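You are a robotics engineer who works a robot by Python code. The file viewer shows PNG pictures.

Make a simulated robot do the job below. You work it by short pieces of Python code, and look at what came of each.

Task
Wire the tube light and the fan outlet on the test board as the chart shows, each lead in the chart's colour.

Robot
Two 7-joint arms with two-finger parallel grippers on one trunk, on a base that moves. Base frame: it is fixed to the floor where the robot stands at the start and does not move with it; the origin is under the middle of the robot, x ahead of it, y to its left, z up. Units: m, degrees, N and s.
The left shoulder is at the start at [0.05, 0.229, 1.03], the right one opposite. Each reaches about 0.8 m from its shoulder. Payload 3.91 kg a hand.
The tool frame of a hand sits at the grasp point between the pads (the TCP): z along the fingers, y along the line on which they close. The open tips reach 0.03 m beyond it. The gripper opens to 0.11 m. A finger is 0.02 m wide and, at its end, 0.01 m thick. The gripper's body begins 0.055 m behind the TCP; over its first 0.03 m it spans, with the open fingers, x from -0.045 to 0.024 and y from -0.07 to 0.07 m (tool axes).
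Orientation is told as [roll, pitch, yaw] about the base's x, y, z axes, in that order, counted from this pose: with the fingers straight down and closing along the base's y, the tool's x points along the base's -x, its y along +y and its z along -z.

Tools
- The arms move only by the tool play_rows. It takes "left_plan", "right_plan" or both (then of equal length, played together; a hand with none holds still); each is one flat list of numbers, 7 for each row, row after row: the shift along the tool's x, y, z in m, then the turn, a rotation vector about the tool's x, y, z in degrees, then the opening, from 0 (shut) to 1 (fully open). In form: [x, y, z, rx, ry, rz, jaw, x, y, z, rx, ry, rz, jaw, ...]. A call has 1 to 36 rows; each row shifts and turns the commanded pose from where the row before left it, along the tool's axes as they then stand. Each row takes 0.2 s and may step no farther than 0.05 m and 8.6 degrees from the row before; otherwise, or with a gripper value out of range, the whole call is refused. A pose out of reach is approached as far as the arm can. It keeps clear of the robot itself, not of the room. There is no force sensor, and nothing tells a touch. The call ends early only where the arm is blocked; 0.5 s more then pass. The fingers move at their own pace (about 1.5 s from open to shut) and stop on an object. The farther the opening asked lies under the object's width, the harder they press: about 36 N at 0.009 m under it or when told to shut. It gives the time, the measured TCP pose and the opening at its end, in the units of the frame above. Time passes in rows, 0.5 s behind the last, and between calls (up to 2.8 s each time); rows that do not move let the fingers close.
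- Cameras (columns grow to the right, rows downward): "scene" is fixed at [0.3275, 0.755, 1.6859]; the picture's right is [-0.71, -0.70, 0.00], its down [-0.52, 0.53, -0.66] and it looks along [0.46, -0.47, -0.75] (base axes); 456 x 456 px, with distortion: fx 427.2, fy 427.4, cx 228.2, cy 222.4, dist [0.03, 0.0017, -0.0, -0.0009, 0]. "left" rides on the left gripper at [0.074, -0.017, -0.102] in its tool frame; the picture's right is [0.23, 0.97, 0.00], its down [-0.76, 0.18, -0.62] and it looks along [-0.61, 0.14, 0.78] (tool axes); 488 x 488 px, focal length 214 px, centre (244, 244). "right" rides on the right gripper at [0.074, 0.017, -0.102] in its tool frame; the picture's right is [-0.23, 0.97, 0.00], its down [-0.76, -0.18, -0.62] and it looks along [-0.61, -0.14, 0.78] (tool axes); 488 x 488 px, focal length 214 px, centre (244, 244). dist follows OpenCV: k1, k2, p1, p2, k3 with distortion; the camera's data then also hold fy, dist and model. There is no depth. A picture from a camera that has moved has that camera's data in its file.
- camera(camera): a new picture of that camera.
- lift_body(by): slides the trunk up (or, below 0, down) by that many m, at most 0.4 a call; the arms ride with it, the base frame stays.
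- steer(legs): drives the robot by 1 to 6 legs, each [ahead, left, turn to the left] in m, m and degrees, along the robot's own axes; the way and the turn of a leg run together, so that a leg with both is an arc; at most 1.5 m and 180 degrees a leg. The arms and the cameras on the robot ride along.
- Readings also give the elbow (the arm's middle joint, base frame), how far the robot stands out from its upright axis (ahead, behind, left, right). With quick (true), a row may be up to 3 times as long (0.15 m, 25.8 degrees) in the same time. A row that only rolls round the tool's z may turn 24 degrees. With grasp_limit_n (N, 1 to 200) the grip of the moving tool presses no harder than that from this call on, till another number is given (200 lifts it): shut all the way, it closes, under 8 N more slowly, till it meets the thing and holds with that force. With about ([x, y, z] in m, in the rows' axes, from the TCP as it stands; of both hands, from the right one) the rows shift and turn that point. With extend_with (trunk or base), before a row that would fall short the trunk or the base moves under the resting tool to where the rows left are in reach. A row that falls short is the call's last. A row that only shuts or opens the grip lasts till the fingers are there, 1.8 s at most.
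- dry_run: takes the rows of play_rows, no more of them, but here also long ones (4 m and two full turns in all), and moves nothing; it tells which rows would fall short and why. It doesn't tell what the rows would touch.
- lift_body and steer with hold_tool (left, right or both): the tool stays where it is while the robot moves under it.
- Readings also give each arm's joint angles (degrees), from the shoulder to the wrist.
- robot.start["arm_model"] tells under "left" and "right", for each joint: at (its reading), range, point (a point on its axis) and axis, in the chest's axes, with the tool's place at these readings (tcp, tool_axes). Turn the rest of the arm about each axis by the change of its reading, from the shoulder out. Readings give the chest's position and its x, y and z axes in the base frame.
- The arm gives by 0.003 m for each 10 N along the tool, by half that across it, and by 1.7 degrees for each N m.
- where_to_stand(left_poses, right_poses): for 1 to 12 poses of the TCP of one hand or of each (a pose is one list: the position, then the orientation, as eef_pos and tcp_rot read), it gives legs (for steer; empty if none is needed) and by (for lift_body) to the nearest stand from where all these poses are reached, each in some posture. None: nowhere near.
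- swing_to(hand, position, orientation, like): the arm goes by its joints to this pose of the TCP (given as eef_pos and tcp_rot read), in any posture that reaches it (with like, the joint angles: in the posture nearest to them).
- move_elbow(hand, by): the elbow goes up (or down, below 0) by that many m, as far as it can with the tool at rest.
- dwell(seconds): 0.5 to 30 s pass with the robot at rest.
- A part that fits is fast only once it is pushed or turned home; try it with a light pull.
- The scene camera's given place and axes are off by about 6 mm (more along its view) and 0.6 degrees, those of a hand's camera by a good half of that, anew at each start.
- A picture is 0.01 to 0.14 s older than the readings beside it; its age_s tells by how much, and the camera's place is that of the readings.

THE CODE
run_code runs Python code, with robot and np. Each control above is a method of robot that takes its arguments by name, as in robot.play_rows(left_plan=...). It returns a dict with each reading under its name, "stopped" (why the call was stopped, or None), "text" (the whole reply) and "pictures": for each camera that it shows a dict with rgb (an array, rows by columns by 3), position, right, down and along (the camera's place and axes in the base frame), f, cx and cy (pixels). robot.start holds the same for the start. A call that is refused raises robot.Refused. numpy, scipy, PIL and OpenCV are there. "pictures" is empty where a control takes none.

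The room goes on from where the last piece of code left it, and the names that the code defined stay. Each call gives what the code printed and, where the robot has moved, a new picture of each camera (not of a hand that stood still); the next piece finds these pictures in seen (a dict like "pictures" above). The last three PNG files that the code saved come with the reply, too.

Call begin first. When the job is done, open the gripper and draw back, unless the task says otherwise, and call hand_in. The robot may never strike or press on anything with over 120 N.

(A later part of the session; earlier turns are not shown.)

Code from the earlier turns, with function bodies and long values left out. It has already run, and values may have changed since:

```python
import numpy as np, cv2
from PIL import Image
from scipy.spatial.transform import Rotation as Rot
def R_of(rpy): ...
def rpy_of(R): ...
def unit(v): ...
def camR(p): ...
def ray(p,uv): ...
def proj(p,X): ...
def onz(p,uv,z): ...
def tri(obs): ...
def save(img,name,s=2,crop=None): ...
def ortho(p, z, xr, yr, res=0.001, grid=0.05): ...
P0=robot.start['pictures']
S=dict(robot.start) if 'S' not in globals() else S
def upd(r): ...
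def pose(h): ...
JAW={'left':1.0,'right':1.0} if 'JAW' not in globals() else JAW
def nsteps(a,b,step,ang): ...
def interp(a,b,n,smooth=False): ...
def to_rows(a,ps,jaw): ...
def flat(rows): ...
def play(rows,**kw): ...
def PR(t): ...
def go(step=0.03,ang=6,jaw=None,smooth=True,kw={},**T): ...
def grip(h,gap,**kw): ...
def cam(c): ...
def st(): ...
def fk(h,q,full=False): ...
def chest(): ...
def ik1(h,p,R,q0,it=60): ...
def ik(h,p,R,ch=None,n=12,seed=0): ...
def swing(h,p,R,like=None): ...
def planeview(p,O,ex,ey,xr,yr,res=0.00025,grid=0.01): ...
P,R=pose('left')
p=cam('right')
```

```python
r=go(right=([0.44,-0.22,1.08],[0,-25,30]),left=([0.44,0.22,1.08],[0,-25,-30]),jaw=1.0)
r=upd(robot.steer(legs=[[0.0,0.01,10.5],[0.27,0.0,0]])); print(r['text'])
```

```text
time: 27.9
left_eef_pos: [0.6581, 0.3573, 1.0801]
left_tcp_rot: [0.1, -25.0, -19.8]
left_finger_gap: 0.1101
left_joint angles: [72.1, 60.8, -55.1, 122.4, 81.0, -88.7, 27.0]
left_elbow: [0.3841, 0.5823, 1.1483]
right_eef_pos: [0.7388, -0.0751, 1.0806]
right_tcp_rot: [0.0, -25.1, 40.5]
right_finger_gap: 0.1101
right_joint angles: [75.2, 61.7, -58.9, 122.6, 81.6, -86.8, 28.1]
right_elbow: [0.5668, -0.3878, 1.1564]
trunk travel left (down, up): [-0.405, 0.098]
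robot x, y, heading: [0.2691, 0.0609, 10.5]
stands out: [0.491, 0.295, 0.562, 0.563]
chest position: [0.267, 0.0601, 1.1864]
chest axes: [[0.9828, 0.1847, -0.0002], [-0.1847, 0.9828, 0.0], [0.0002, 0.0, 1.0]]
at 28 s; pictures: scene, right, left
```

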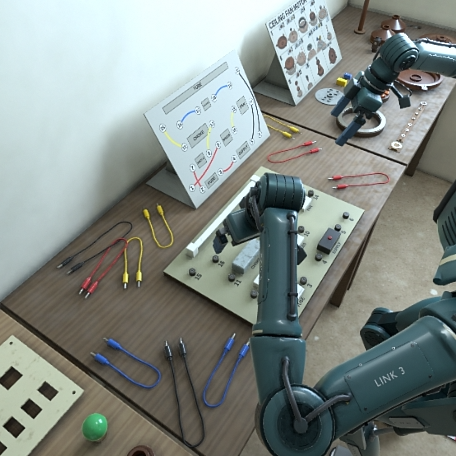

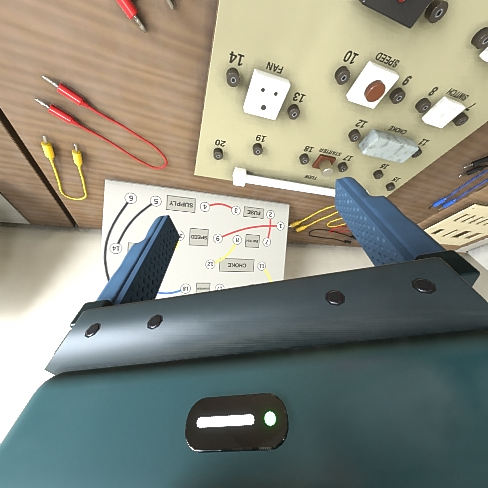

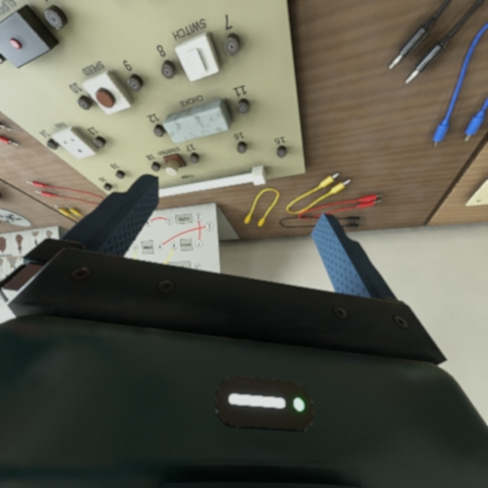

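```python
r=go(right=([0.84,0.03,1.10],[0,-50,18]))
st()
p=cam('right'); save(p['rgb'][::-1,::-1],'a.png',4,(100,230,400,488))
```

```text
left [0.6585 0.3572 1.0802] [0.1, -25.0, -19.8] 0.1101 [72.1, 60.8, -55.1, 122.4, 81.0, -88.7, 27.0] elb [0.3841, 0.5823, 1.1483]
right [0.8419 0.0296 1.0993] [0.3, -50.2, 17.9] 0.1101 [74.6, 39.6, -64.5, 112.1, 41.6, -81.8, 57.4] elb [0.6278, -0.2963, 1.1295]
base [0.2696, 0.0609, 10.5] chest [0.2673, 0.0601, 1.1864] out [0.596, 0.295, 0.562, 0.481] t 29.6
at 30 s; pictures: scene, right, a.png
```

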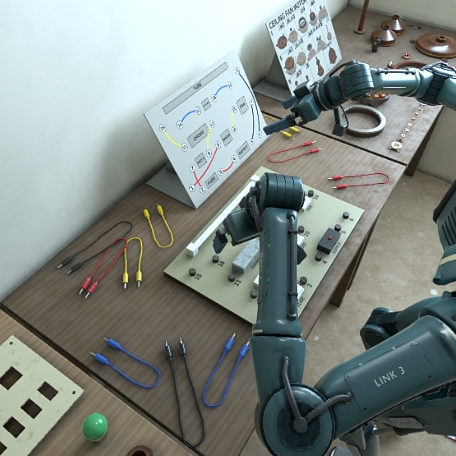

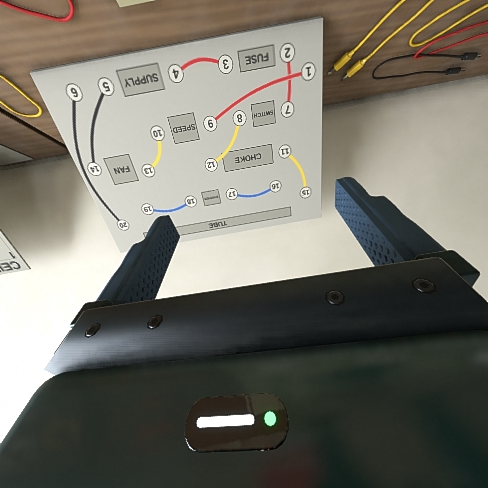

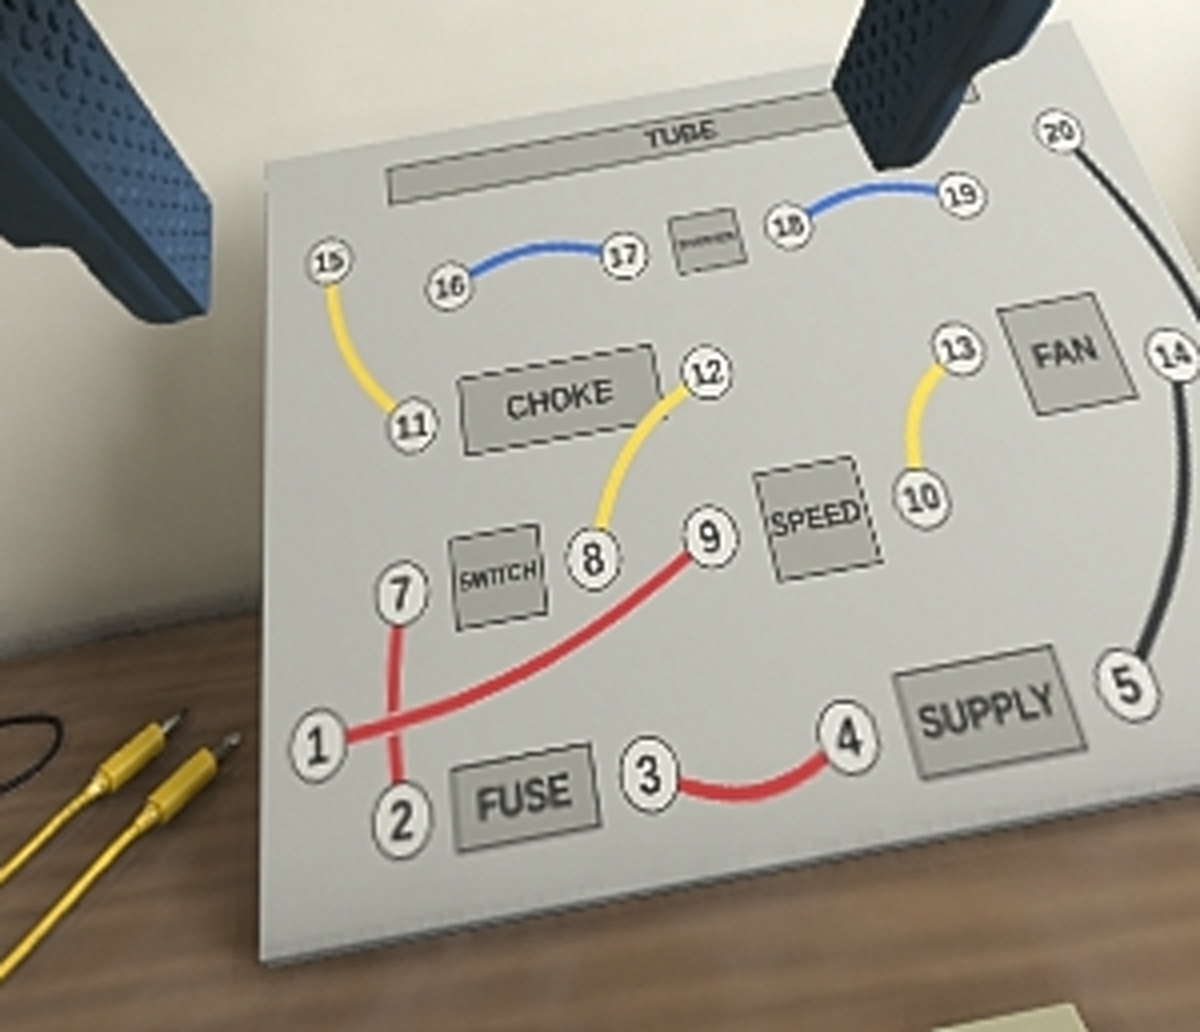

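```python
r=go(right=([0.78,0.04,1.0],[0,-10,20]),left=([0.68,0.45,1.0],[0,-10,0]))
r=go(right=([0.72,0.03,0.885],[0,-10,20]),left=([0.645,0.45,0.86],[0,-10,0]))
st()
pr=cam('right'); save(pr['rgb'][::-1,::-1],'a.png',3,(60,230,440,488))
pl=cam('left'); save(pl['rgb'][::-1,::-1],'b.png',3,(60,230,440,488))
```

```text
off right [-0.0031  0.0012  0.0001] 0.5
left [0.6471 0.451  0.8588] [-0.1, -9.8, 0.0] 0.1101 [51.5, 63.7, -66.9, 106.5, 66.0, -74.6, 30.9] elb [0.346, 0.5818, 1.0875]
right [0.7204 0.0301 0.8837] [0.3, -10.2, 19.8] 0.1101 [60.2, 35.1, -74.1, 108.4, 57.8, -89.9, 59.1] elb [0.6174, -0.2746, 1.0523]
base [0.2696, 0.061, 10.5] chest [0.2665, 0.0591, 1.1798] out [0.482, 0.295, 0.567, 0.456] t 32.9
at 33 s; pictures: scene, right, left, a.png, b.png
```

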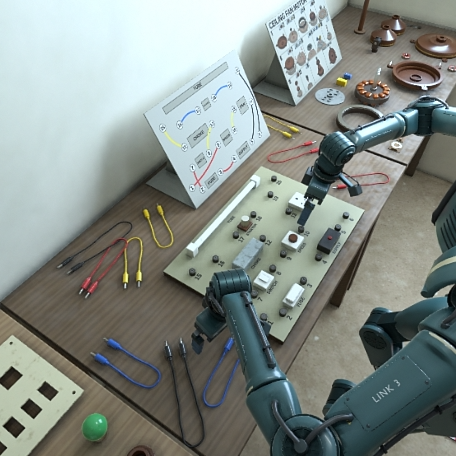

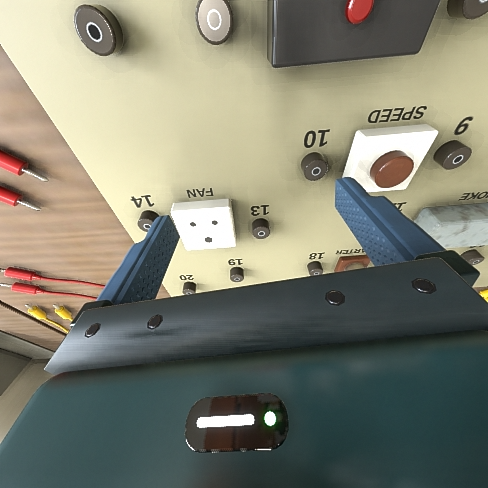

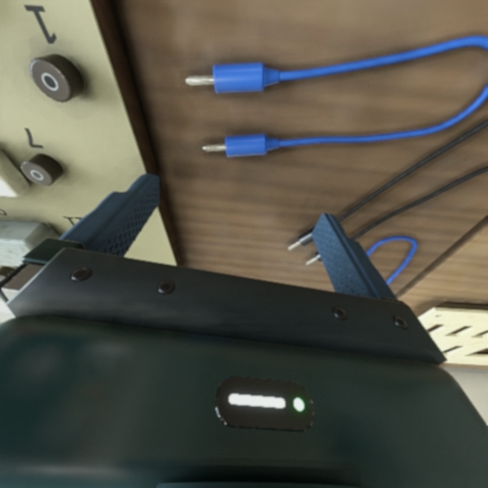

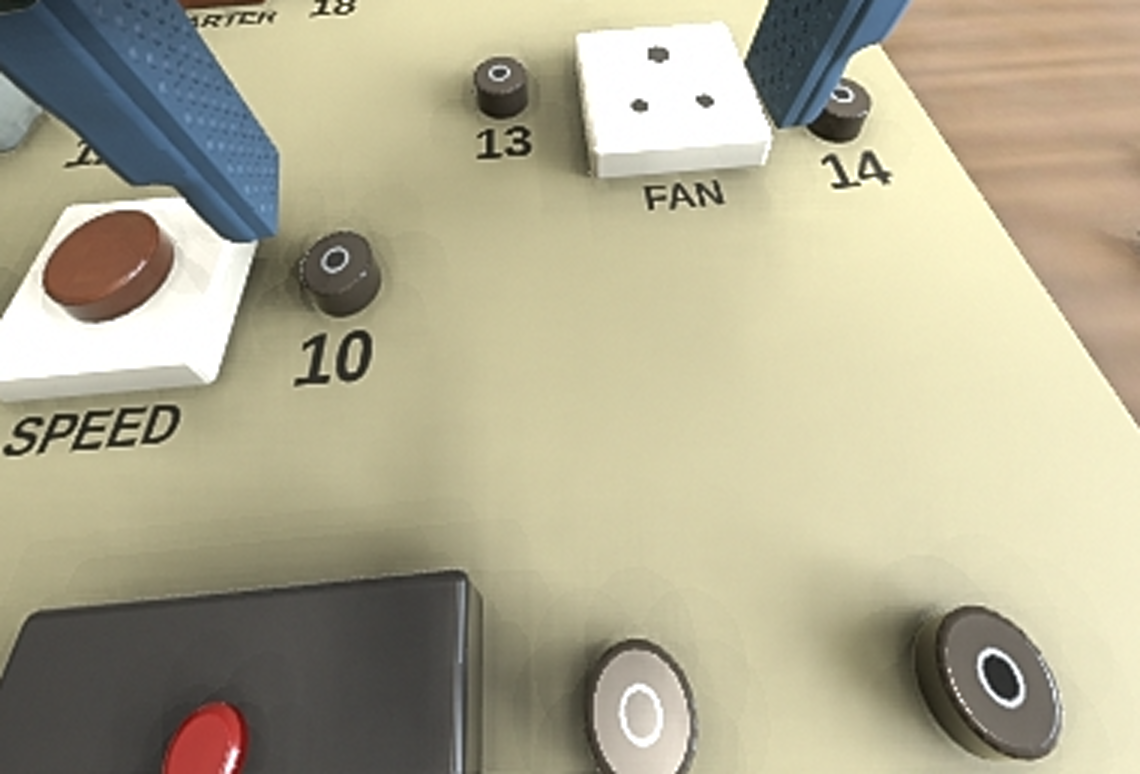

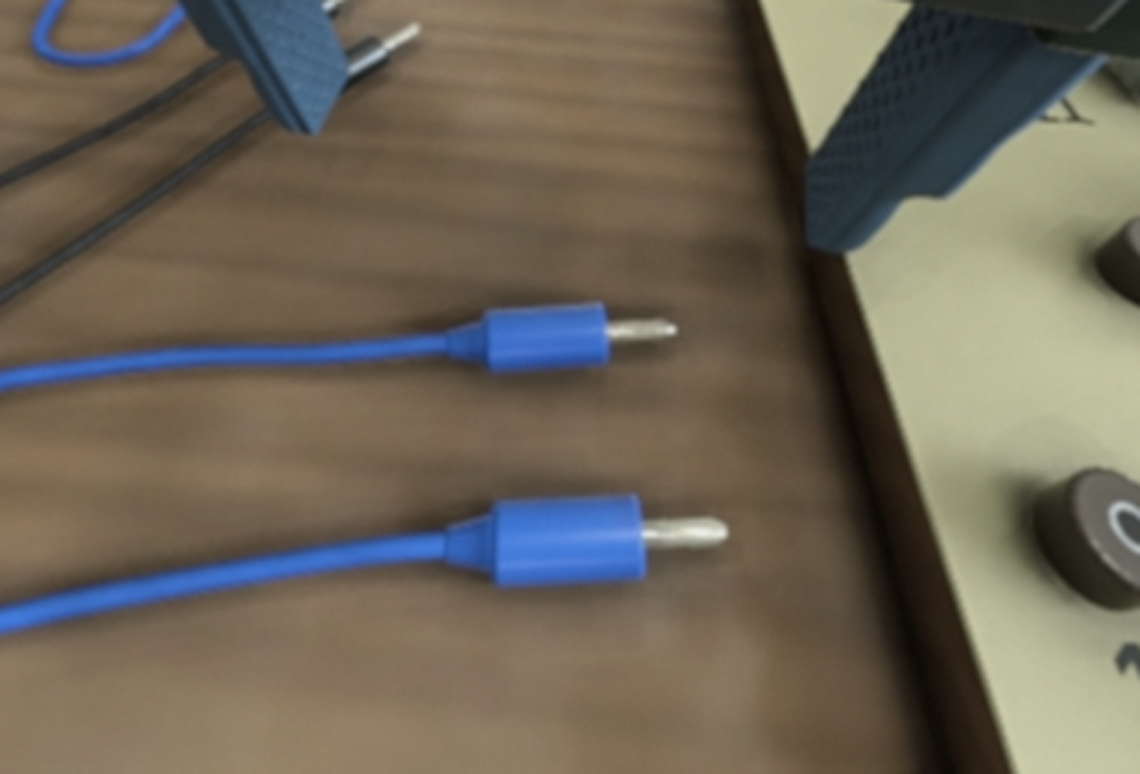

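```python
r=go(left=([0.62,0.45,1.05],[0,-15,-20]),right=([0.72,0.03,0.98],[0,-10,20]))
CAL={'right':[],'left':[]}
def dwell(s=0.5): return upd(robot.dwell(seconds=s))
poses=[([0.72,0.03,0.96],[0,-10,20]),([0.74,0.12,0.95],[0,0,10]),([0.80,0.10,0.95],[0,-25,40]),([0.78,0.16,0.94],[0,-35,70]),([0.76,0.15,0.96],[0,-10,100]),
       ([0.80,0.12,1.0],[15,-10,50]),([0.84,0.06,0.94],[-15,-15,30]),([0.82,0.0,0.93],[0,-20,-10]),([0.74,0.02,0.93],[0,-35,10]),([0.70,0.08,0.93],[0,-40,50]),([0.72,0.06,1.02],[0,5,40]),([0.68,0.05,0.92],[0,-10,60])]
for t in poses:
    r=go(right=t); e0=pose('right')[0]-t[0]; dwell(0.6); e1=pose('right')[0]-t[0]
    CAL['right'].append(cam('right')); print(e0*1000,e1*1000,np.array(S['right_tcp_rot'])-t[1],S['chest position'],S['right_joint angles'])
```

```text
off left [-0.0039 -0.0006  0.0019] 0.3
[ 2.  -0.7 -0.8] [ 2.1 -0.5 -0.5] [-0.1 -0.1  0.2] [0.2671, 0.0601, 1.18] [66.3, 34.6, -68.4, 111.4, 65.4, -98.9, 59.9]
[-2.2  0.7  0.1] [-2.2 -0.2 -0.3] [0.1 0.  0.2] [0.2671, 0.06, 1.18] [69.2, 14.3, -69.1, 86.4, 68.3, -103.2, 66.4]
[ 0.6  1.3 -0.2] [ 1.4  0.1 -0.3] [-0.2  0.3 -0.1] [0.2671, 0.06, 1.18] [68.1, 27.5, -71.7, 96.2, 57.1, -79.1, 35.0]
[-0.9  0.8  1.1] [-0.8  1.   0.7] [-0.2 -0.7  0.2] [0.2671, 0.06, 1.18] [64.3, 25.7, -71.0, 93.6, 65.1, -62.5, 3.4]
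[ 1.  -1.2  0.3] [ 1.1 -1.2  0.2] [ 0.6  0.1 -0.2] [0.2671, 0.06, 1.1797] [77.9, 15.1, -78.1, 79.4, 81.7, -87.6, -26.6]
[-0.4 -0.7  0.6] [-0.3 -0.9  0.5] [-0.4 -0.2  0.2] [0.2671, 0.06, 1.1797] [77.6, 19.7, -69.4, 75.3, 86.3, -89.4, 12.2]
  off right [-0.0026  0.0015  0.0003] 0.2
[-2.6  1.5  0.3] [-2.8  1.8  0.4] [ 0.3  0.1 -0.1] [0.2662, 0.0598, 1.183] [77.7, 21.9, -84.0, 83.2, 57.7, -88.9, 43.6]
[ 1.3  0.  -0.9] [ 1.1 -0.3 -0.8] [-0.2 -0.2  0. ] [0.2665, 0.0596, 1.1806] [71.4, 34.1, -78.0, 95.8, 54.9, -89.5, 80.0]
[0.7 0.2 1. ] [1.1 0.1 1.2] [-0.1  0.2 -0.2] [0.2674, 0.0596, 1.1813] [68.1, 40.7, -85.1, 121.7, 36.5, -85.4, 82.3]
[-1.3 -0.1  0.1] [-1.1 -0.4  0. ] [ 0.1 -0.4  0.1] [0.2672, 0.0597, 1.179] [70.0, 44.4, -90.3, 125.2, 39.5, -58.2, 51.6]
[ 0.   1.1 -0.1] [ 0.1  1.  -0.2] [ 0.1 -0.1  0. ] [0.2665, 0.0597, 1.1793] [90.9, 26.1, -85.7, 95.6, 94.4, -98.4, 40.5]
[ 0.7  0.1 -1.7] [ 1.1  0.1 -1.2] [ 0.   0.3 -0.2] [0.2665, 0.0594, 1.1791] [79.5, 37.0, -91.6, 115.1, 74.2, -77.9, 29.9]
at 62 s; pictures: scene, right, left
```

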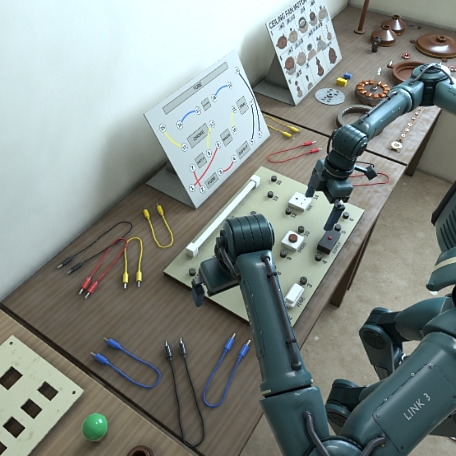

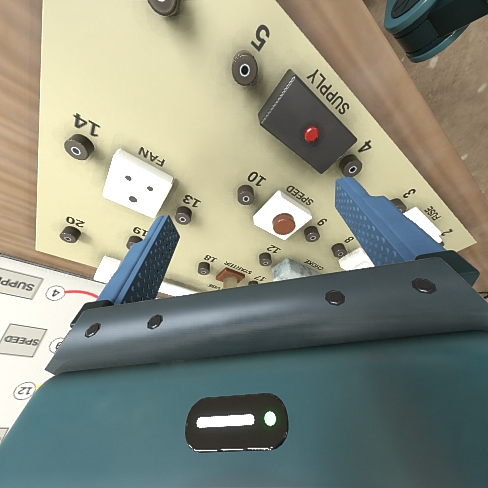

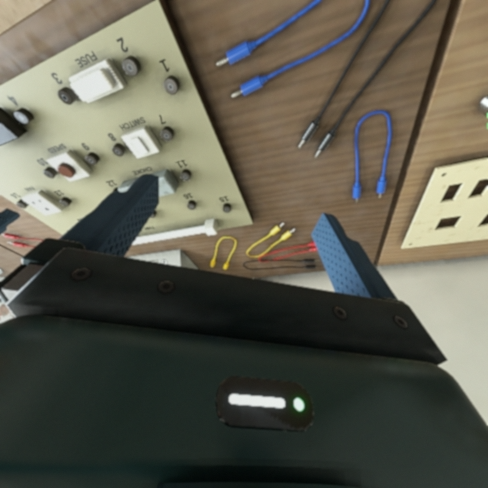

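```python
lib3=r'''
CMD={} if 'CMD' not in globals() else CMD
def cpose(h):
    if h not in CMD: CMD[h]=pose(h)
    return CMD[h]
def go(step=0.03,ang=6,jaw=None,smooth=True,kw={},tail=0,**T):
    T={h:PR(t) for h,t in T.items()}
    n=max(nsteps(cpose(h),t,step,ang) for h,t in T.items())
    if jaw is not None:
        for h in T: JAW[h]=jaw
    rows={h:to_rows(cpose(h),interp(cpose(h),t,n,smooth)+[t]*tail,JAW[h]) for h,t in T.items()}
    r=play(rows,**kw)
    for h,t in T.items():
        CMD[h]=t
        p,R=pose(h); e=np.linalg.norm(p-t[0]); a=np.degrees(Rot.from_matrix(R.T@t[1]).magnitude())
        if e>0.004 or a>1.5 or r.get('stopped'): print('  off',h,p-t[0],round(a,1))
        if r.get('stopped'): CMD.pop(h)
    return r
def dwell(s=0.5): return upd(robot.dwell(seconds=s))
def swing(h,p,R,like=None):
    rpy=list(map(float,rpy_of(R) if np.ndim(R)==2 else R))
    kw={} if like is None else {'like':[float(x) for x in like]}
    r=upd(robot.swing_to(hand=h,position=[float(x) for x in p],orientation=rpy,**kw))
    CMD[h]=(np.array(p,float),R_of(rpy)); return r
def fkpose(h):
    c,C=chest(); P,R=fk(h,S[h+'_joint angles']); return c+C@P,C@R
def cam(c):
    r=robot.camera(camera=c); upd(r); p=r['pictures'][c]
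    if c!='scene': p['tool']=pose(c); p['cmd']=CMD.get(c); p['fk']=fkpose(c); p['hand']=c
    return p
'''
open('lib3.py','w').write(lib3); exec(lib3)
r=go(right=([0.74,-0.15,1.03],[0,-15,30]))
poses=[([0.66,0.30,0.98],[0,-10,0]),([0.70,0.20,0.95],[0,0,10]),([0.76,0.22,0.95],[0,-25,-20]),([0.76,0.15,0.94],[0,-35,-50]),([0.74,0.15,0.96],[0,-10,-80]),
       ([0.78,0.20,1.0],[-15,-10,-30]),([0.80,0.28,0.94],[15,-15,-10]),([0.77,0.33,0.93],[0,-20,30]),([0.70,0.30,0.93],[0,-35,10]),([0.67,0.22,0.93],[0,-40,-30]),([0.68,0.25,1.02],[0,5,-20]),([0.63,0.26,0.92],[0,-10,-40]),([0.66,0.32,0.92],[0,-10,10])]
for t in poses:
    r=go(left=t); e0=pose('left')[0]-t[0]; dwell(0.6); e1=pose('left')[0]-t[0]
    CAL['left'].append(cam('left')); print(e0*1000,e1*1000,(fkpose('left')[0]-t[0])*1000,np.array(S['left_tcp_rot'])-t[1],S['chest position'])
```

```text
[-0.7  0.7 -0.5] [-0.6  0.7 -0.3] [-0.3306  0.5621  0.2219] [ 0.1  0.  -0.3] [0.266, 0.0598, 1.1834]
[ 0.3  1.8 -2.7] [ 0.3  1.9 -2.6] [ 0.3986  0.5654 -1.1312] [ 0.  -0.1 -0.5] [0.2671, 0.059, 1.1791]
[-1.3 -0.1  1.3] [-1.3  0.   1.3] [-0.2803 -0.2599 -0.8141] [ 0.1  0.  -0.3] [0.2671, 0.0591, 1.1791]
[-1.1 -1.4 -1.6] [-1.1 -0.9 -1.5] [-1.2101 -0.5871  0.0439] [ 0.  -0.2 -0.2] [0.2669, 0.0593, 1.1816]
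[-1.5 -0.4  0.5] [-1.7 -0.1  0.4] [-0.9837 -0.5693  0.354 ] [ 0.1  0.2 -0.2] [0.2668, 0.0594, 1.1816]
[-0.5 -0.3  0.2] [-0.8 -1.1 -0.7] [-0.3388 -0.1117 -0.5755] [ 0.1 -0.2 -0.3] [0.2669, 0.0591, 1.1779]
[-0.8  0.3  0.8] [-0.6  0.   1.2] [ 0.3812 -0.5881  0.4886] [-0.1 -0.1 -0.4] [0.2669, 0.0591, 1.1779]
[-0.6  0.  -0.8] [-0.6 -0.2 -0.8] [-0.6874  1.0101 -0.2177] [ 0.1 -0.1 -0.1] [0.2665, 0.0604, 1.1808]
[0.4 0.8 0.8] [0.8 1.  0.6] [ 0.1862  0.052  -0.3162] [ 0.3 -0.2 -0.2] [0.2677, 0.0592, 1.18]
[-0.1  0.3  0.9] [-0.2  0.3  0.8] [-0.0544 -0.4967  0.0495] [-0.1  0.  -0.2] [0.2677, 0.0592, 1.1801]
[-0.3  0.5  0.7] [-0.1  0.3  0.6] [-0.7583  0.0584  0.3051] [0.2 0.1 0. ] [0.2663, 0.0591, 1.1802]
[0.5 1.6 0.3] [0.6 1.2 0.1] [-0.8566  0.1872  0.6885] [-0.1  0.2 -0.1] [0.2663, 0.0591, 1.1804]
[ 0.7 -0.4  0.3] [ 0.6 -0.5  0.3] [-1.0254 -0.1997  0.4707] [ 0.1  0.2 -0.4] [0.2663, 0.0591, 1.1805]
at 95 s; pictures: scene, right, left
```

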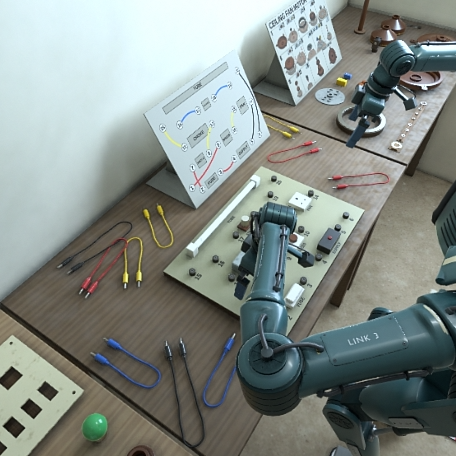

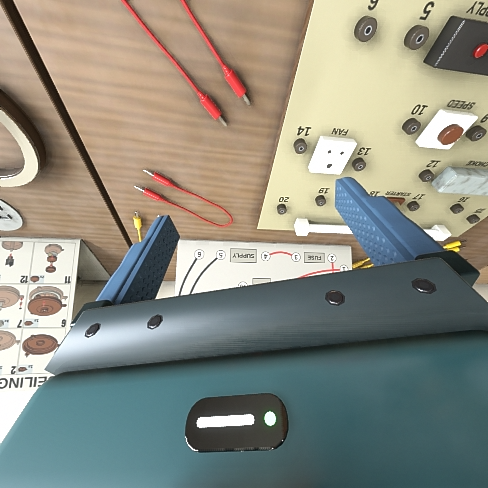

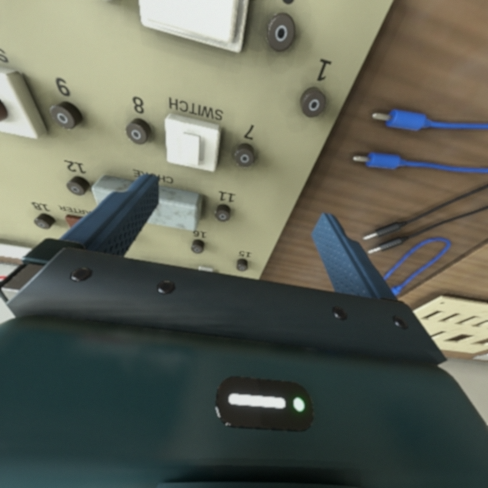

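```python
px={1:(455,634),2:(494,659),3:(600,637),4:(686,621),5:(805,598),6:(858,587),7:(486,576),8:(576,559),9:(629,549),10:(730,529),11:(483,505),12:(632,476),13:(757,464),14:(861,463),15:(426,422),16:(495,434),17:(589,416),18:(680,399),19:(773,381),20:(833,344)}
SK={}
for k,(c,r_) in px.items():
    X=np.array([1.25-r_/1000,0.8-c/1000,0.80]); o=P0['scene']['position']; d=X-o
    SK[k]=o+d*(0.82-o[2])/d[2]
def sheet(ims,ncol):
    h,w=ims[0].shape[:2]; ims=list(ims)+[np.zeros_like(ims[0])]*((-len(ims))%ncol)
    return np.vstack([np.hstack(ims[i:i+ncol]) for i in range(0,len(ims),ncol)])
def mark(p,pts,s=1.5):
    im=cv2.resize(np.ascontiguousarray(p['rgb'][:300]),None,fx=s,fy=s,interpolation=cv2.INTER_CUBIC)
    for k,X in pts.items():
        if (X-p['position'])@camR(p)[2]<0.02: continue
        u=(proj(p,X)+0.5)*s-0.5
        if np.abs(u).max()<3000: cv2.circle(im,(int(round(u[0])),int(round(u[1]))),2,(255,0,255),-1); cv2.putText(im,str(k),(int(u[0])+6,int(u[1])),0,0.45,(255,0,0),1)
    return im
Image.fromarray(sheet([mark(CAL['right'][i],SK) for i in(0,4,9)]+[mark(CAL['left'][i],SK) for i in(0,4,9)],2)).save('a.png')
```

```text
at 95 s; pictures: a.png
```

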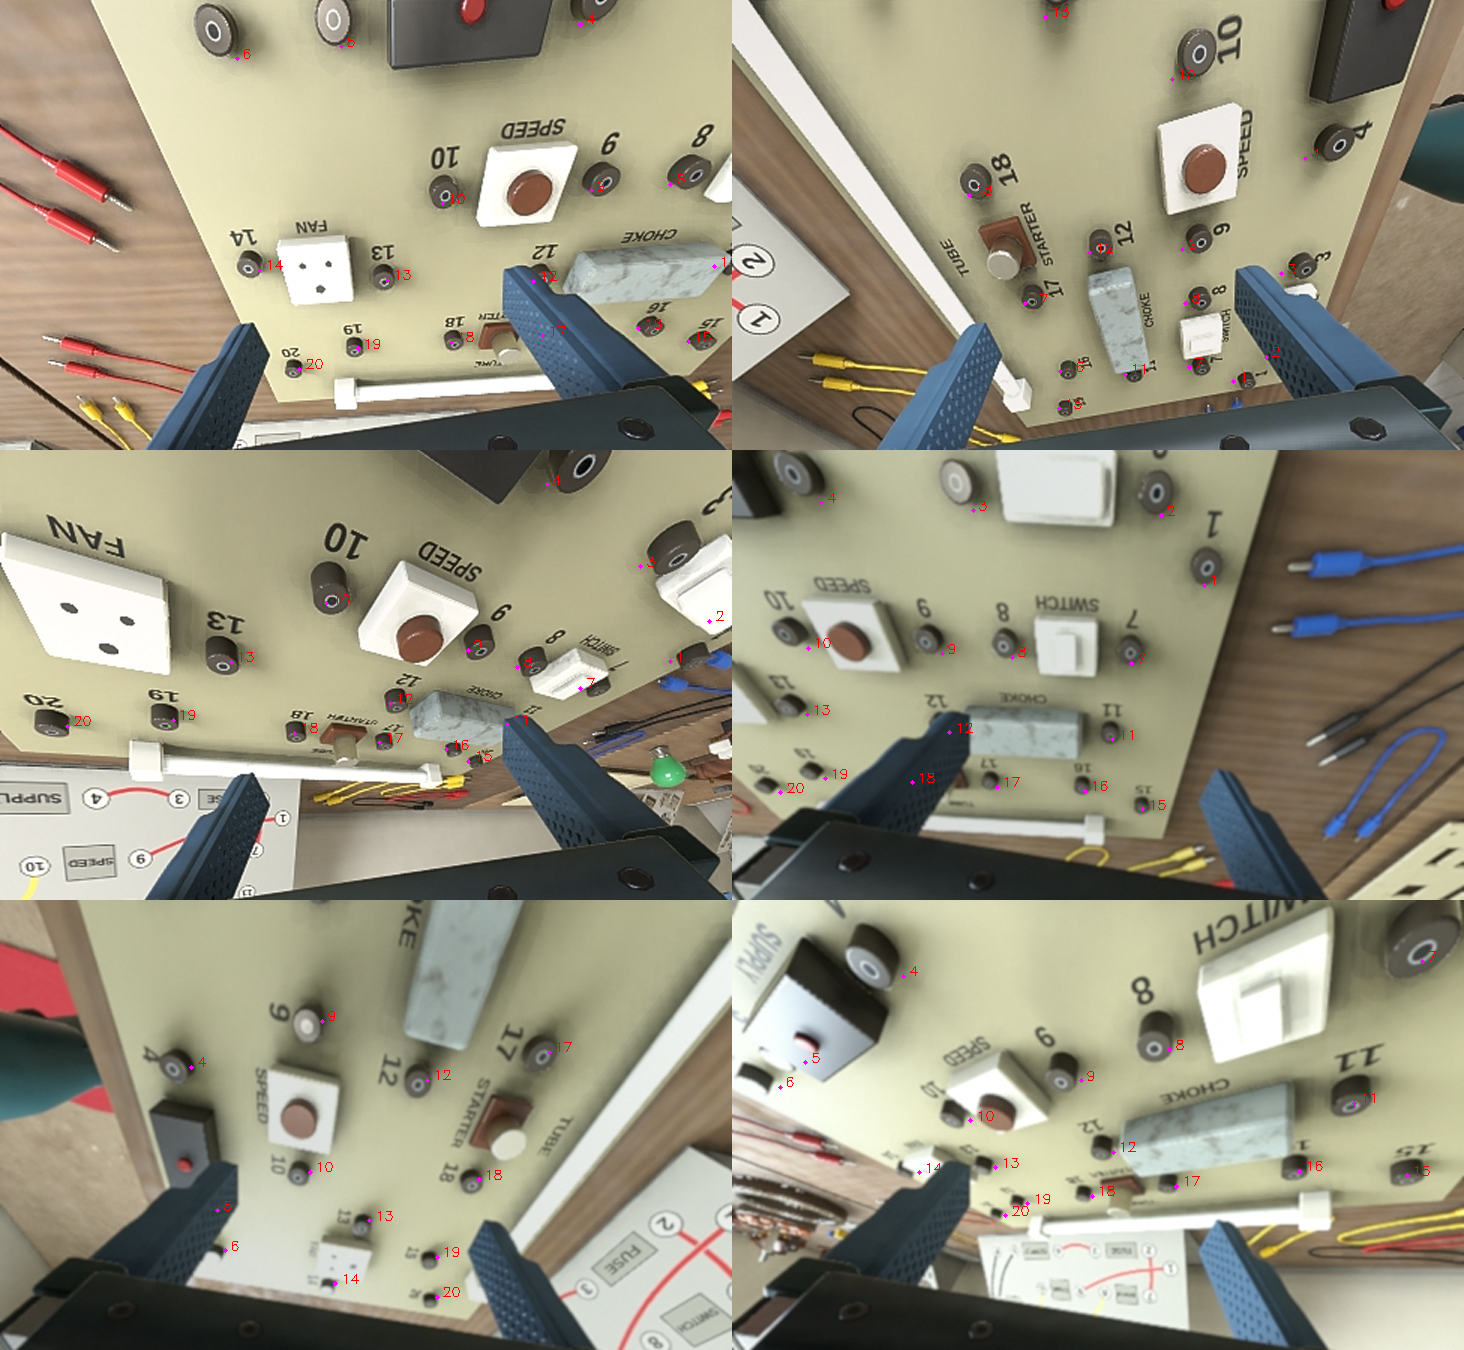

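```python
lib4=r'''
from scipy.optimize import least_squares
def ring_tpl(res,blur):
    n=int(0.0065/res); y,x=np.mgrid[-n:n+1,-n:n+1]*res; r=np.hypot(x,y)
    t=np.where(r<0.0022,0.0,np.where(r<0.0032,1.0,0.22)).astype(np.float32)
    return cv2.GaussianBlur(t,(0,0),blur/res,borderType=cv2.BORDER_REPLICATE),n
def find_ring(p,X,win=0.015,res=0.0002,show=False):
    d=X-p['position']; dep=d@camR(p)[2]
    if dep<0.03 or np.linalg.norm(d)>0.30 or -d[2]/np.linalg.norm(d)<0.45: return None
    uv=proj(p,X)
    if not(6<uv[0]<482 and 6<uv[1]<270): return None
    t,n=ring_tpl(res,max(0.0003,dep/214*(0.6 if p['hand']=='right' else 1.0)))
    m=int(win/res)+n; g=np.arange(-m,m+1)*res; A,B=np.meshgrid(g,g)
    U=proj(p,X+np.stack([A,B,0*A],-1)).astype(np.float32)
    im=cv2.remap(p['rgb'][...,2].astype(np.float32),U[...,0],U[...,1],cv2.INTER_CUBIC,borderMode=cv2.BORDER_REPLICATE)
    c=cv2.matchTemplate(im,t,cv2.TM_CCOEFF_NORMED); _,s,_,(i,j)=cv2.minMaxLoc(c)
    if not(0<i<c.shape[1]-1 and 0<j<c.shape[0]-1): return None
    di=0.5*(c[j,i-1]-c[j,i+1])/(c[j,i-1]-2*c[j,i]+c[j,i+1]); dj=0.5*(c[j-1,i]-c[j+1,i])/(c[j-1,i]-2*c[j,i]+c[j+1,i])
    Y=X+np.array([(i+di+n-m)*res,(j+dj+n-m)*res,0])
    return proj(p,Y),s
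def mkcam(p,tool,ext):
    P,R=tool; q=dict(p); Rc=R@ext[1]
    q['position']=P+R@ext[0]; q['right'],q['down'],q['along']=Rc.T; q['tool']=tool
    if len(ext)>2: q['f'],q['cx'],q['cy']=ext[2]
    return q
def pert(T,x): return (T[0]+x[:3],Rot.from_rotvec(x[3:6]).as_matrix()@T[1])
'''
open('lib4.py','w').write(lib4); exec(lib4)
EXT0={}
for h in CAL:
    ts=[];Rs=[]
    for p in CAL[h]:
        p['hand']=h; P,R=p['tool']; ts.append(R.T@(p['position']-P)); Rs.append(R.T@camR(p).T)
    EXT0[h]=(np.mean(ts,0),Rot.from_matrix(Rs).mean().as_matrix()); print(h,EXT0[h],np.std(ts,0))
views=CAL['right']+CAL['left']
def bundle(obs,SK,EXT0,freeK=False):
    keys=sorted(SK); nv=len(views)
    def unpack(x):
        E={h:pert(EXT0[h],x[6*i:6*i+6])+((214.1+x[12]*1000,243.5+x[13]*1000,243.5+x[14]*1000),) for i,h in enumerate(('right','left'))}
        K={k:np.array([SK[k][0]+x[16+2*i],SK[k][1]+x[17+2*i],0.82+x[15]]) for i,k in enumerate(keys)}
        D=x[56:].reshape(nv,6)
        return E,K,D,[mkcam(p,pert(p['tool'],D[i]),E[p['hand']]) for i,p in enumerate(views)]
    def f(x):
        E,K,D,C=unpack(x); r=[]
        for i in range(nv):
            o=[a for a in obs if a[0]==i]
            if o: r.append(((proj(C[i],np.array([K[a[1]] for a in o]))-np.array([a[2] for a in o]))/0.3).ravel())
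        return np.r_[np.concatenate(r),(D/np.array([.001]*3+[.003]*3)).ravel(),x[:12]/np.array(([.005]*3+[.01]*3)*2),x[12:15]/(0.002 if freeK else 1e-6),x[16:56]/0.05]
    s=least_squares(f,np.zeros(56+6*nv),loss='soft_l1',f_scale=2.0,x_scale=1e-3,max_nfev=40)
    return unpack(s.x),s
C=[dict(p) for p in views]; K=dict(SK)
for it,(win,thr) in enumerate([(0.016,0.75),(0.005,0.7),(0.002,0.7)]):
    obs=[]
    for i,p in enumerate(C):
        for k in K:
            o=find_ring(p,K[k],win)
            if o and o[1]>thr: obs.append((i,k,o[0]))
    (E,K,D,C),s=bundle(obs,SK,EXT0,it==2)
    e=np.array([np.linalg.norm(proj(C[i],K[k])-u) for i,k,u in obs])
    print(len(obs),np.median(e),np.percentile(e,90),s.x[:16]*1000)
print({k:(v.round(4),sum(o[1]==k for o in obs)) for k,v in K.items()})
```

```text
right (array([ 0.0733,  0.0174, -0.102 ]), array([[-0.2272, -0.7615, -0.607 ],
       [ 0.9738, -0.1779, -0.1414],
       [-0.0003, -0.6233,  0.782 ]])) [0.0008 0.0009 0.0005]
left (array([ 0.0747, -0.0157, -0.1016]), array([[ 0.2272, -0.7616, -0.6069],
       [ 0.9739,  0.1778,  0.1414],
       [ 0.0001, -0.6231,  0.7821]])) [0.0011 0.0008 0.001 ]
121 0.051504096715492095 0.09161635382166779 [-1.3372 -4.0866  3.0519  4.4479  2.4891  0.506  -3.3643 -0.0209 -0.3406  1.6939  0.151  -3.6554 -0.     -0.      0.     10.8469]
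129 0.04890770414371326 0.09547829364628414 [-1.2822 -4.043   3.0934  4.5498  2.247   0.3028 -3.3835 -0.0467 -0.3319  1.5387  0.4488 -3.8527 -0.     -0.      0.     10.8   ]
129 0.048293956866015335 0.10135260969257284 [-1.1804 -4.0438  2.9481  4.9717  1.2145  0.2862 -3.2741 -0.1102 -0.4523  1.308  -0.732  -3.8621  0.0581 -0.0564  0.259  10.7632]
{1: (array([0.6034, 0.3483, 0.8308]), 4), 2: (array([0.5807, 0.3083, 0.8308]), 4), 3: (array([0.6005, 0.2056, 0.8308]), 2), 4: (array([0.6164, 0.1223, 0.8308]), 5), 5: (array([0.6391, 0.0048, 0.8308]), 2), 6: (array([ 0.6554, -0.0396,  0.8308]), 0), 7: (array([0.66  , 0.3185, 0.8308]), 6), 8: (array([0.6769, 0.2304, 0.8308]), 9), 9: (array([0.6873, 0.1765, 0.8308]), 12), 10: (array([0.7061, 0.0786, 0.8308]), 8), 11: (array([0.7303, 0.322 , 0.8308]), 9), 12: (array([0.7586, 0.175 , 0.8308]), 15), 13: (array([0.7724, 0.0507, 0.8308]), 12), 14: (array([ 0.7717, -0.0509,  0.8308]), 4), 15: (array([0.8107, 0.3781, 0.8308]), 3), 16: (array([0.7986, 0.3097, 0.8308]), 4), 17: (array([0.8166, 0.2166, 0.8308]), 12), 18: (array([0.8335, 0.1285, 0.8308]), 9), 19: (array([0.8514, 0.0355, 0.8308]), 5), 20: (array([ 0.8881, -0.0234,  0.8308]), 4)}
at 95 s; pictures: none, as the robot has not moved
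```

```python
SK={k:v.copy() for k,v in K.items()}; SK[6]=np.array([0.648,-0.047,0.8308])
for it,(win,thr) in enumerate([(0.006,0.75),(0.002,0.7)]):
    obs=[]
    for i,p in enumerate(C):
        for k in K:
            o=find_ring(p,(SK if it==0 else K)[k],win)
            if o and o[1]>thr: obs.append((i,k,o[0]))
    (E,K,D,C),s=bundle(obs,SK,EXT0,True)
print(K[6],sum(o[1]==6 for o in obs),E)
dd={'cmd':[],'tool':[],'fk':[]}
for i,p in enumerate(views):
    if p['hand']=='left':
        T=C[i]['tool']; n=sum(o[0]==i for o in obs)
        for key in dd: dd[key].append(np.r_[(T[0]-p[key][0])*1000,Rot.from_matrix(T[1]@p[key][1].T).as_rotvec(degrees=True)])
        print(n,dd['cmd'][-1].round(2))
for key in dd: print(key,np.mean(dd[key],0).round(2),np.std(dd[key],0).round(2))
print(D[:12].std(0))
```

```text
[ 0.6495 -0.0492  0.8308] 1 {'right': (array([ 0.0722,  0.0134, -0.0991]), array([[-0.2275, -0.7622, -0.606 ],
       [ 0.9738, -0.175 , -0.1454],
       [ 0.0048, -0.6232,  0.782 ]]), (np.float64(214.15623103351365), np.float64(243.44558628374168), np.float64(243.7560771357658))), 'left': (array([ 0.0715, -0.0158, -0.1021]), array([[ 0.2309, -0.7605, -0.6069],
       [ 0.973 ,  0.1815,  0.1428],
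       [ 0.0016, -0.6234,  0.7819]]), (np.float64(214.15623103351365), np.float64(243.44558628374168), np.float64(243.7560771357658)))}
7 [ 0.6   0.33 -0.06  0.08 -0.08 -0.3 ]
10 [-0.33  1.35 -1.63  0.02 -0.08 -0.47]
7 [-0.6   0.16 -0.    0.1  -0.04 -0.18]
3 [-1.15 -0.61 -0.53 -0.12 -0.14 -0.23]
4 [-1.43 -0.53  0.05  0.16 -0.1  -0.22]
4 [-0.85 -0.39 -0.8   0.04 -0.21 -0.31]
6 [-0.01 -0.12  0.41 -0.13 -0.12 -0.38]
4 [-0.75  0.05  0.12  0.12 -0.04 -0.07]
4 [-0.25  0.09  0.18  0.21 -0.12 -0.08]
4 [-0.02 -0.01  0.8  -0.07  0.03 -0.24]
0 [-0.1   0.3   0.6   0.22  0.03 -0.02]
7 [ 0.13  0.73 -0.13  0.03  0.28 -0.12]
6 [ 0.14  0.48  0.2   0.09  0.21 -0.4 ]
cmd [-0.35  0.14 -0.06  0.06 -0.03 -0.23] [0.55 0.51 0.61 0.11 0.13 0.13]
tool [ 0.01 -0.06 -0.01 -0.   -0.   -0.  ] [0.58 0.51 0.65 0.03 0.03 0.04]
fk [ 0.07  0.17 -0.03  0.01 -0.02  0.05] [0.62 0.46 0.5  0.07 0.07 0.05]
[0.0006 0.0004 0.0003 0.0003 0.0006 0.0008]
at 95 s; pictures: none, as the robot has not moved
```

```python
SK={k:v.copy() for k,v in K.items()}; EXT=E
import pickle; pickle.dump((SK,EXT,EXT0),open('cal.pkl','wb'))
NOM={'right':np.array([0.074,0.017,-0.102]),'left':np.array([0.074,-0.017,-0.102])}
lib5=r'''
def cam(c):
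    r=robot.camera(camera=c); upd(r); p=r['pictures'][c]
    if c=='scene': return p
    P,R=pose(c); Rp=camR(p).T@EXT0[c][1].T
    Rm=Rot.from_matrix([R,Rp]).mean().as_matrix()
    Pm=(P+(p['position']-Rm@EXT0[c][0])+fkpose(c)[0]+FKB[c])/3
    p=dict(p); p['hand']=c; p['read']=(P,R); p['cmd']=CMD.get(c); p['fk']=fkpose(c)
    return mkcam(p,(Pm,Rm),EXT[c])
def zoom(p,X,name=None,half=40,s=10,pts=()):
    u=np.round(proj(p,X) if len(X)==3 else X).astype(int); x0,y0=u-half
    M=np.array([[s,0,(-x0+0.5)*s-0.5],[0,s,(-y0+0.5)*s-0.5]],float)
    im=cv2.warpAffine(np.ascontiguousarray(p['rgb']),M,(2*half*s,2*half*s),flags=cv2.INTER_CUBIC)
    g=10 if half<=60 else 20
    for x in range((x0//g+1)*g,x0+2*half,g):
        c=int((x-x0+0.5)*s); cv2.line(im,(c,0),(c,8),(255,0,255),1); cv2.putText(im,str(x),(c-12,20),0,0.4,(255,0,255),1)
    for y in range((y0//g+1)*g,y0+2*half,g):
        c=int((y-y0+0.5)*s); cv2.line(im,(0,c),(8,c),(255,0,255),1); cv2.putText(im,str(y),(10,c+4),0,0.4,(255,0,255),1)
    for Y in pts:
        v=M@np.r_[proj(p,Y),1]
        if np.abs(v).max()<5000: cv2.circle(im,(int(round(v[0])),int(round(v[1]))),2,(0,255,0),-1)
    if name: Image.fromarray(im).save(name)
    return im
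def show(im,name='a.png'): Image.fromarray(im).save(name)
'''
open('lib5.py','w').write(lib5); exec(lib5)
FKB={'left':np.zeros(3),'right':np.zeros(3)}
print('right fk bias',np.array(S['right_eef_pos'])-fkpose('right')[0])
# height of planes by photo-consistency between two views
def consist(ps,c,half,zs,res=0.0005):
    out=[]
    for z in zs:
        ims=[ortho(p,z,(c[0]-half,c[0]+half),(c[1]-half,c[1]+half),res,0).astype(np.float32).mean(2) for p in ps]
        ims=[(i-i.mean())/i.std() for i in ims]; out.append(np.mean([np.mean(ims[0]*j) for j in ims[1:]]))
    return zs[int(np.argmax(out))],max(out)
print('board',consist([C[0],C[4],C[9]],(0.683,0.075),0.009,np.arange(0.805,0.83,0.0005)))
L=[C[12],C[24]]
print('blue axis',consist(L,(0.59,0.46),0.04,np.arange(0.78,0.82,0.0005)))
show(np.hstack([ortho(p,0.806,(0.56,0.66),(0.38,0.52),0.0002,0.01) for p in L]))
show(np.hstack([ortho(C[i],0.84,(0.55,0.95),(-0.1,0.42),0.0007,0.05) for i in (10,22)]),'b.png')
```

```text
right fk bias [ 0.0006 -0.      0.0004]
board (np.float64(0.8184999999999986), np.float32(0.977625))
blue axis (np.float64(0.7874999999999992), np.float32(0.8437667))
at 95 s; pictures: a.png, b.png
```

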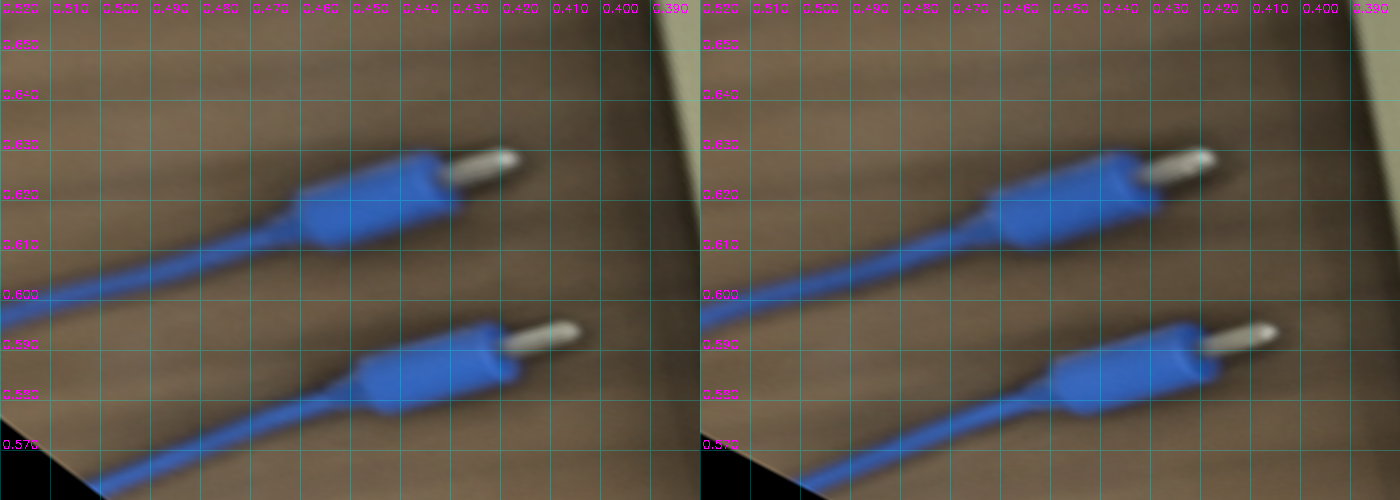

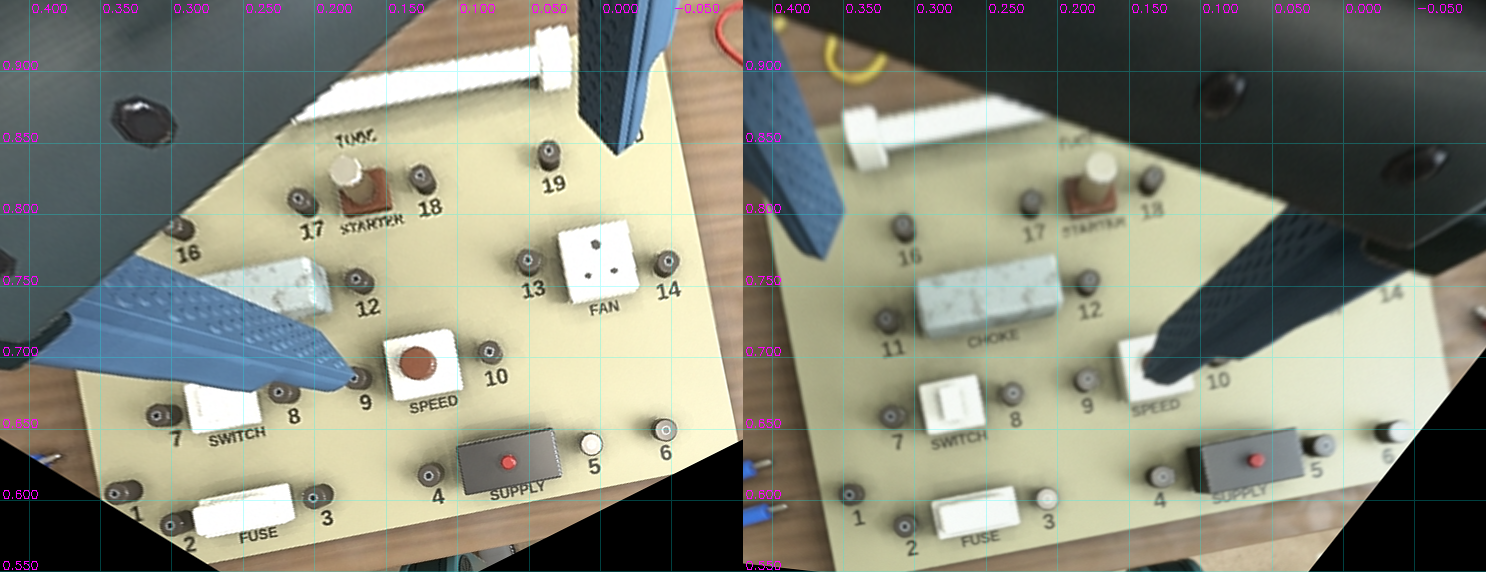

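```python
pl['hand']='left'; plc=mkcam(pl,pl['tool'],EXT['left'])
for X in ([0.5938,0.4045,0.806],[0.6285,0.4168,0.806]):
    print(tri([(plc,(185.5,80.5) if X[0]<0.6 else (202,148.3)),(C[12],proj(C[12],X))]))
print('table',consist([plc,C[12]],(0.65,0.44),0.012,np.arange(0.785,0.815,0.0005)))
zs=np.arange(0.82,0.88,0.0005)
print('choke',consist([C[0],C[12],C[22]],(0.745,0.25),0.008,zs))
print('fan',consist([C[0],C[10],C[9]],(0.772,0.0),0.015,zs))
print('speed knob',consist([C[0],C[4],C[16]],(0.697,0.127),0.013,zs))
def uvo(i,x,y,z=0.84): return (C[i],proj(C[i],[x,y,z]))
print('starter',tri([uvo(10,0.95-168*.0007,0.42-345*.0007),uvo(22,0.95-168*.0007,0.42-(1100-743)*.0007)]))
print('supply lamp',tri([uvo(10,0.95-462*.0007,0.42-508*.0007),uvo(22,0.95-460*.0007,0.42-(1256-743)*.0007)]))
print('choke corner',tri([uvo(10,0.95-258*.0007,0.42-311*.0007),uvo(22,0.95-256*.0007,0.42-(1058-743)*.0007)]))
show(ortho(plc,0.806,(0.56,0.66),(0.38,0.52),0.00015,0.01))
```

```text
(array([0.5941, 0.405 , 0.8052]), [0.0003, 0.0003])
(array([0.6287, 0.417 , 0.8059]), [0.0002, 0.0002])
table (np.float64(0.7964999999999988), np.float32(0.5629006))
choke (np.float64(0.8444999999999973), np.float32(0.90303874))
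fan (np.float64(0.8324999999999986), np.float32(0.9065546))
speed knob (np.float64(0.8369999999999981), np.float32(0.7198209))
starter (array([0.8258, 0.1731, 0.8499]), [0.0006, 0.0006])
supply lamp (array([0.6275, 0.0639, 0.8446]), [0.0003, 0.0003])
choke corner (array([0.7684, 0.2002, 0.8437]), [0.0004, 0.0004])
at 95 s; pictures: a.png
```

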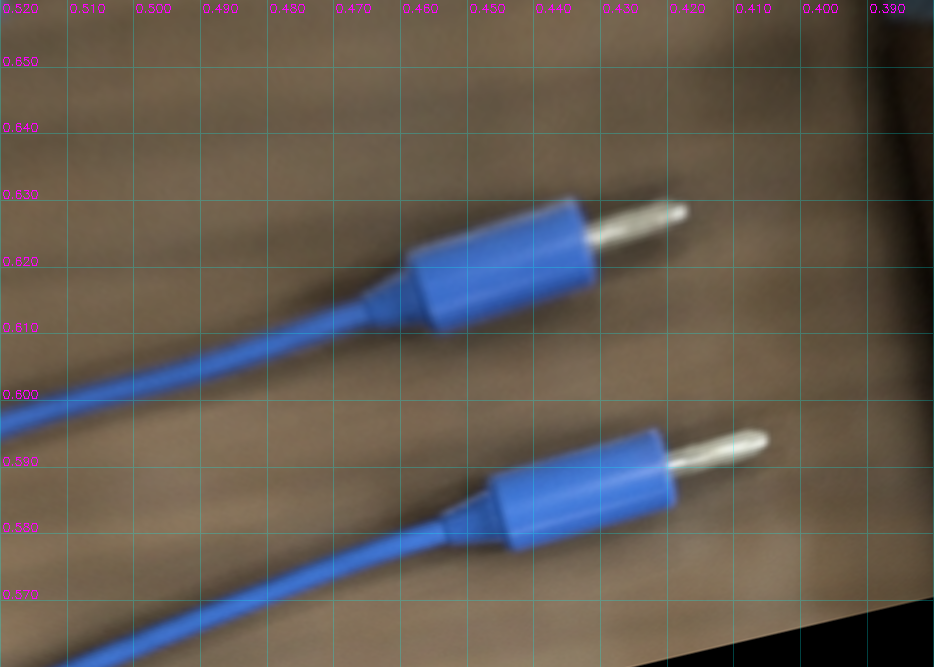

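```python
JAW['left']=0.026/0.11
r=go(left=([0.60,0.42,0.95],[0,0,-40]))
r=go(left=([0.5865,0.4315,0.865],[0,0,-76.6]),tail=2)
st()
p=cam('left')
show(ortho(p,0.8055,(0.55,0.65),(0.38,0.52),0.00015,0.01))
```

```text
left [0.5875 0.4322 0.8652] [-0.2, 0.0, -76.9] 0.0255 [73.7, 67.8, -95.3, 113.8, 75.8, -74.1, -39.2] elb [0.3504, 0.5911, 1.1434]
right [ 0.7397 -0.1513  1.0319] [-0.2, -15.1, 30.3] 0.1101 [87.9, 72.0, -81.2, 119.8, 85.5, -83.0, 28.2] elb [0.524, -0.4161, 1.1813]
base [0.2696, 0.0609, 10.5] chest [0.2664, 0.0597, 1.1826] out [0.463, 0.295, 0.572, 0.582] t 98.7
at 99 s; pictures: scene, left, a.png
```

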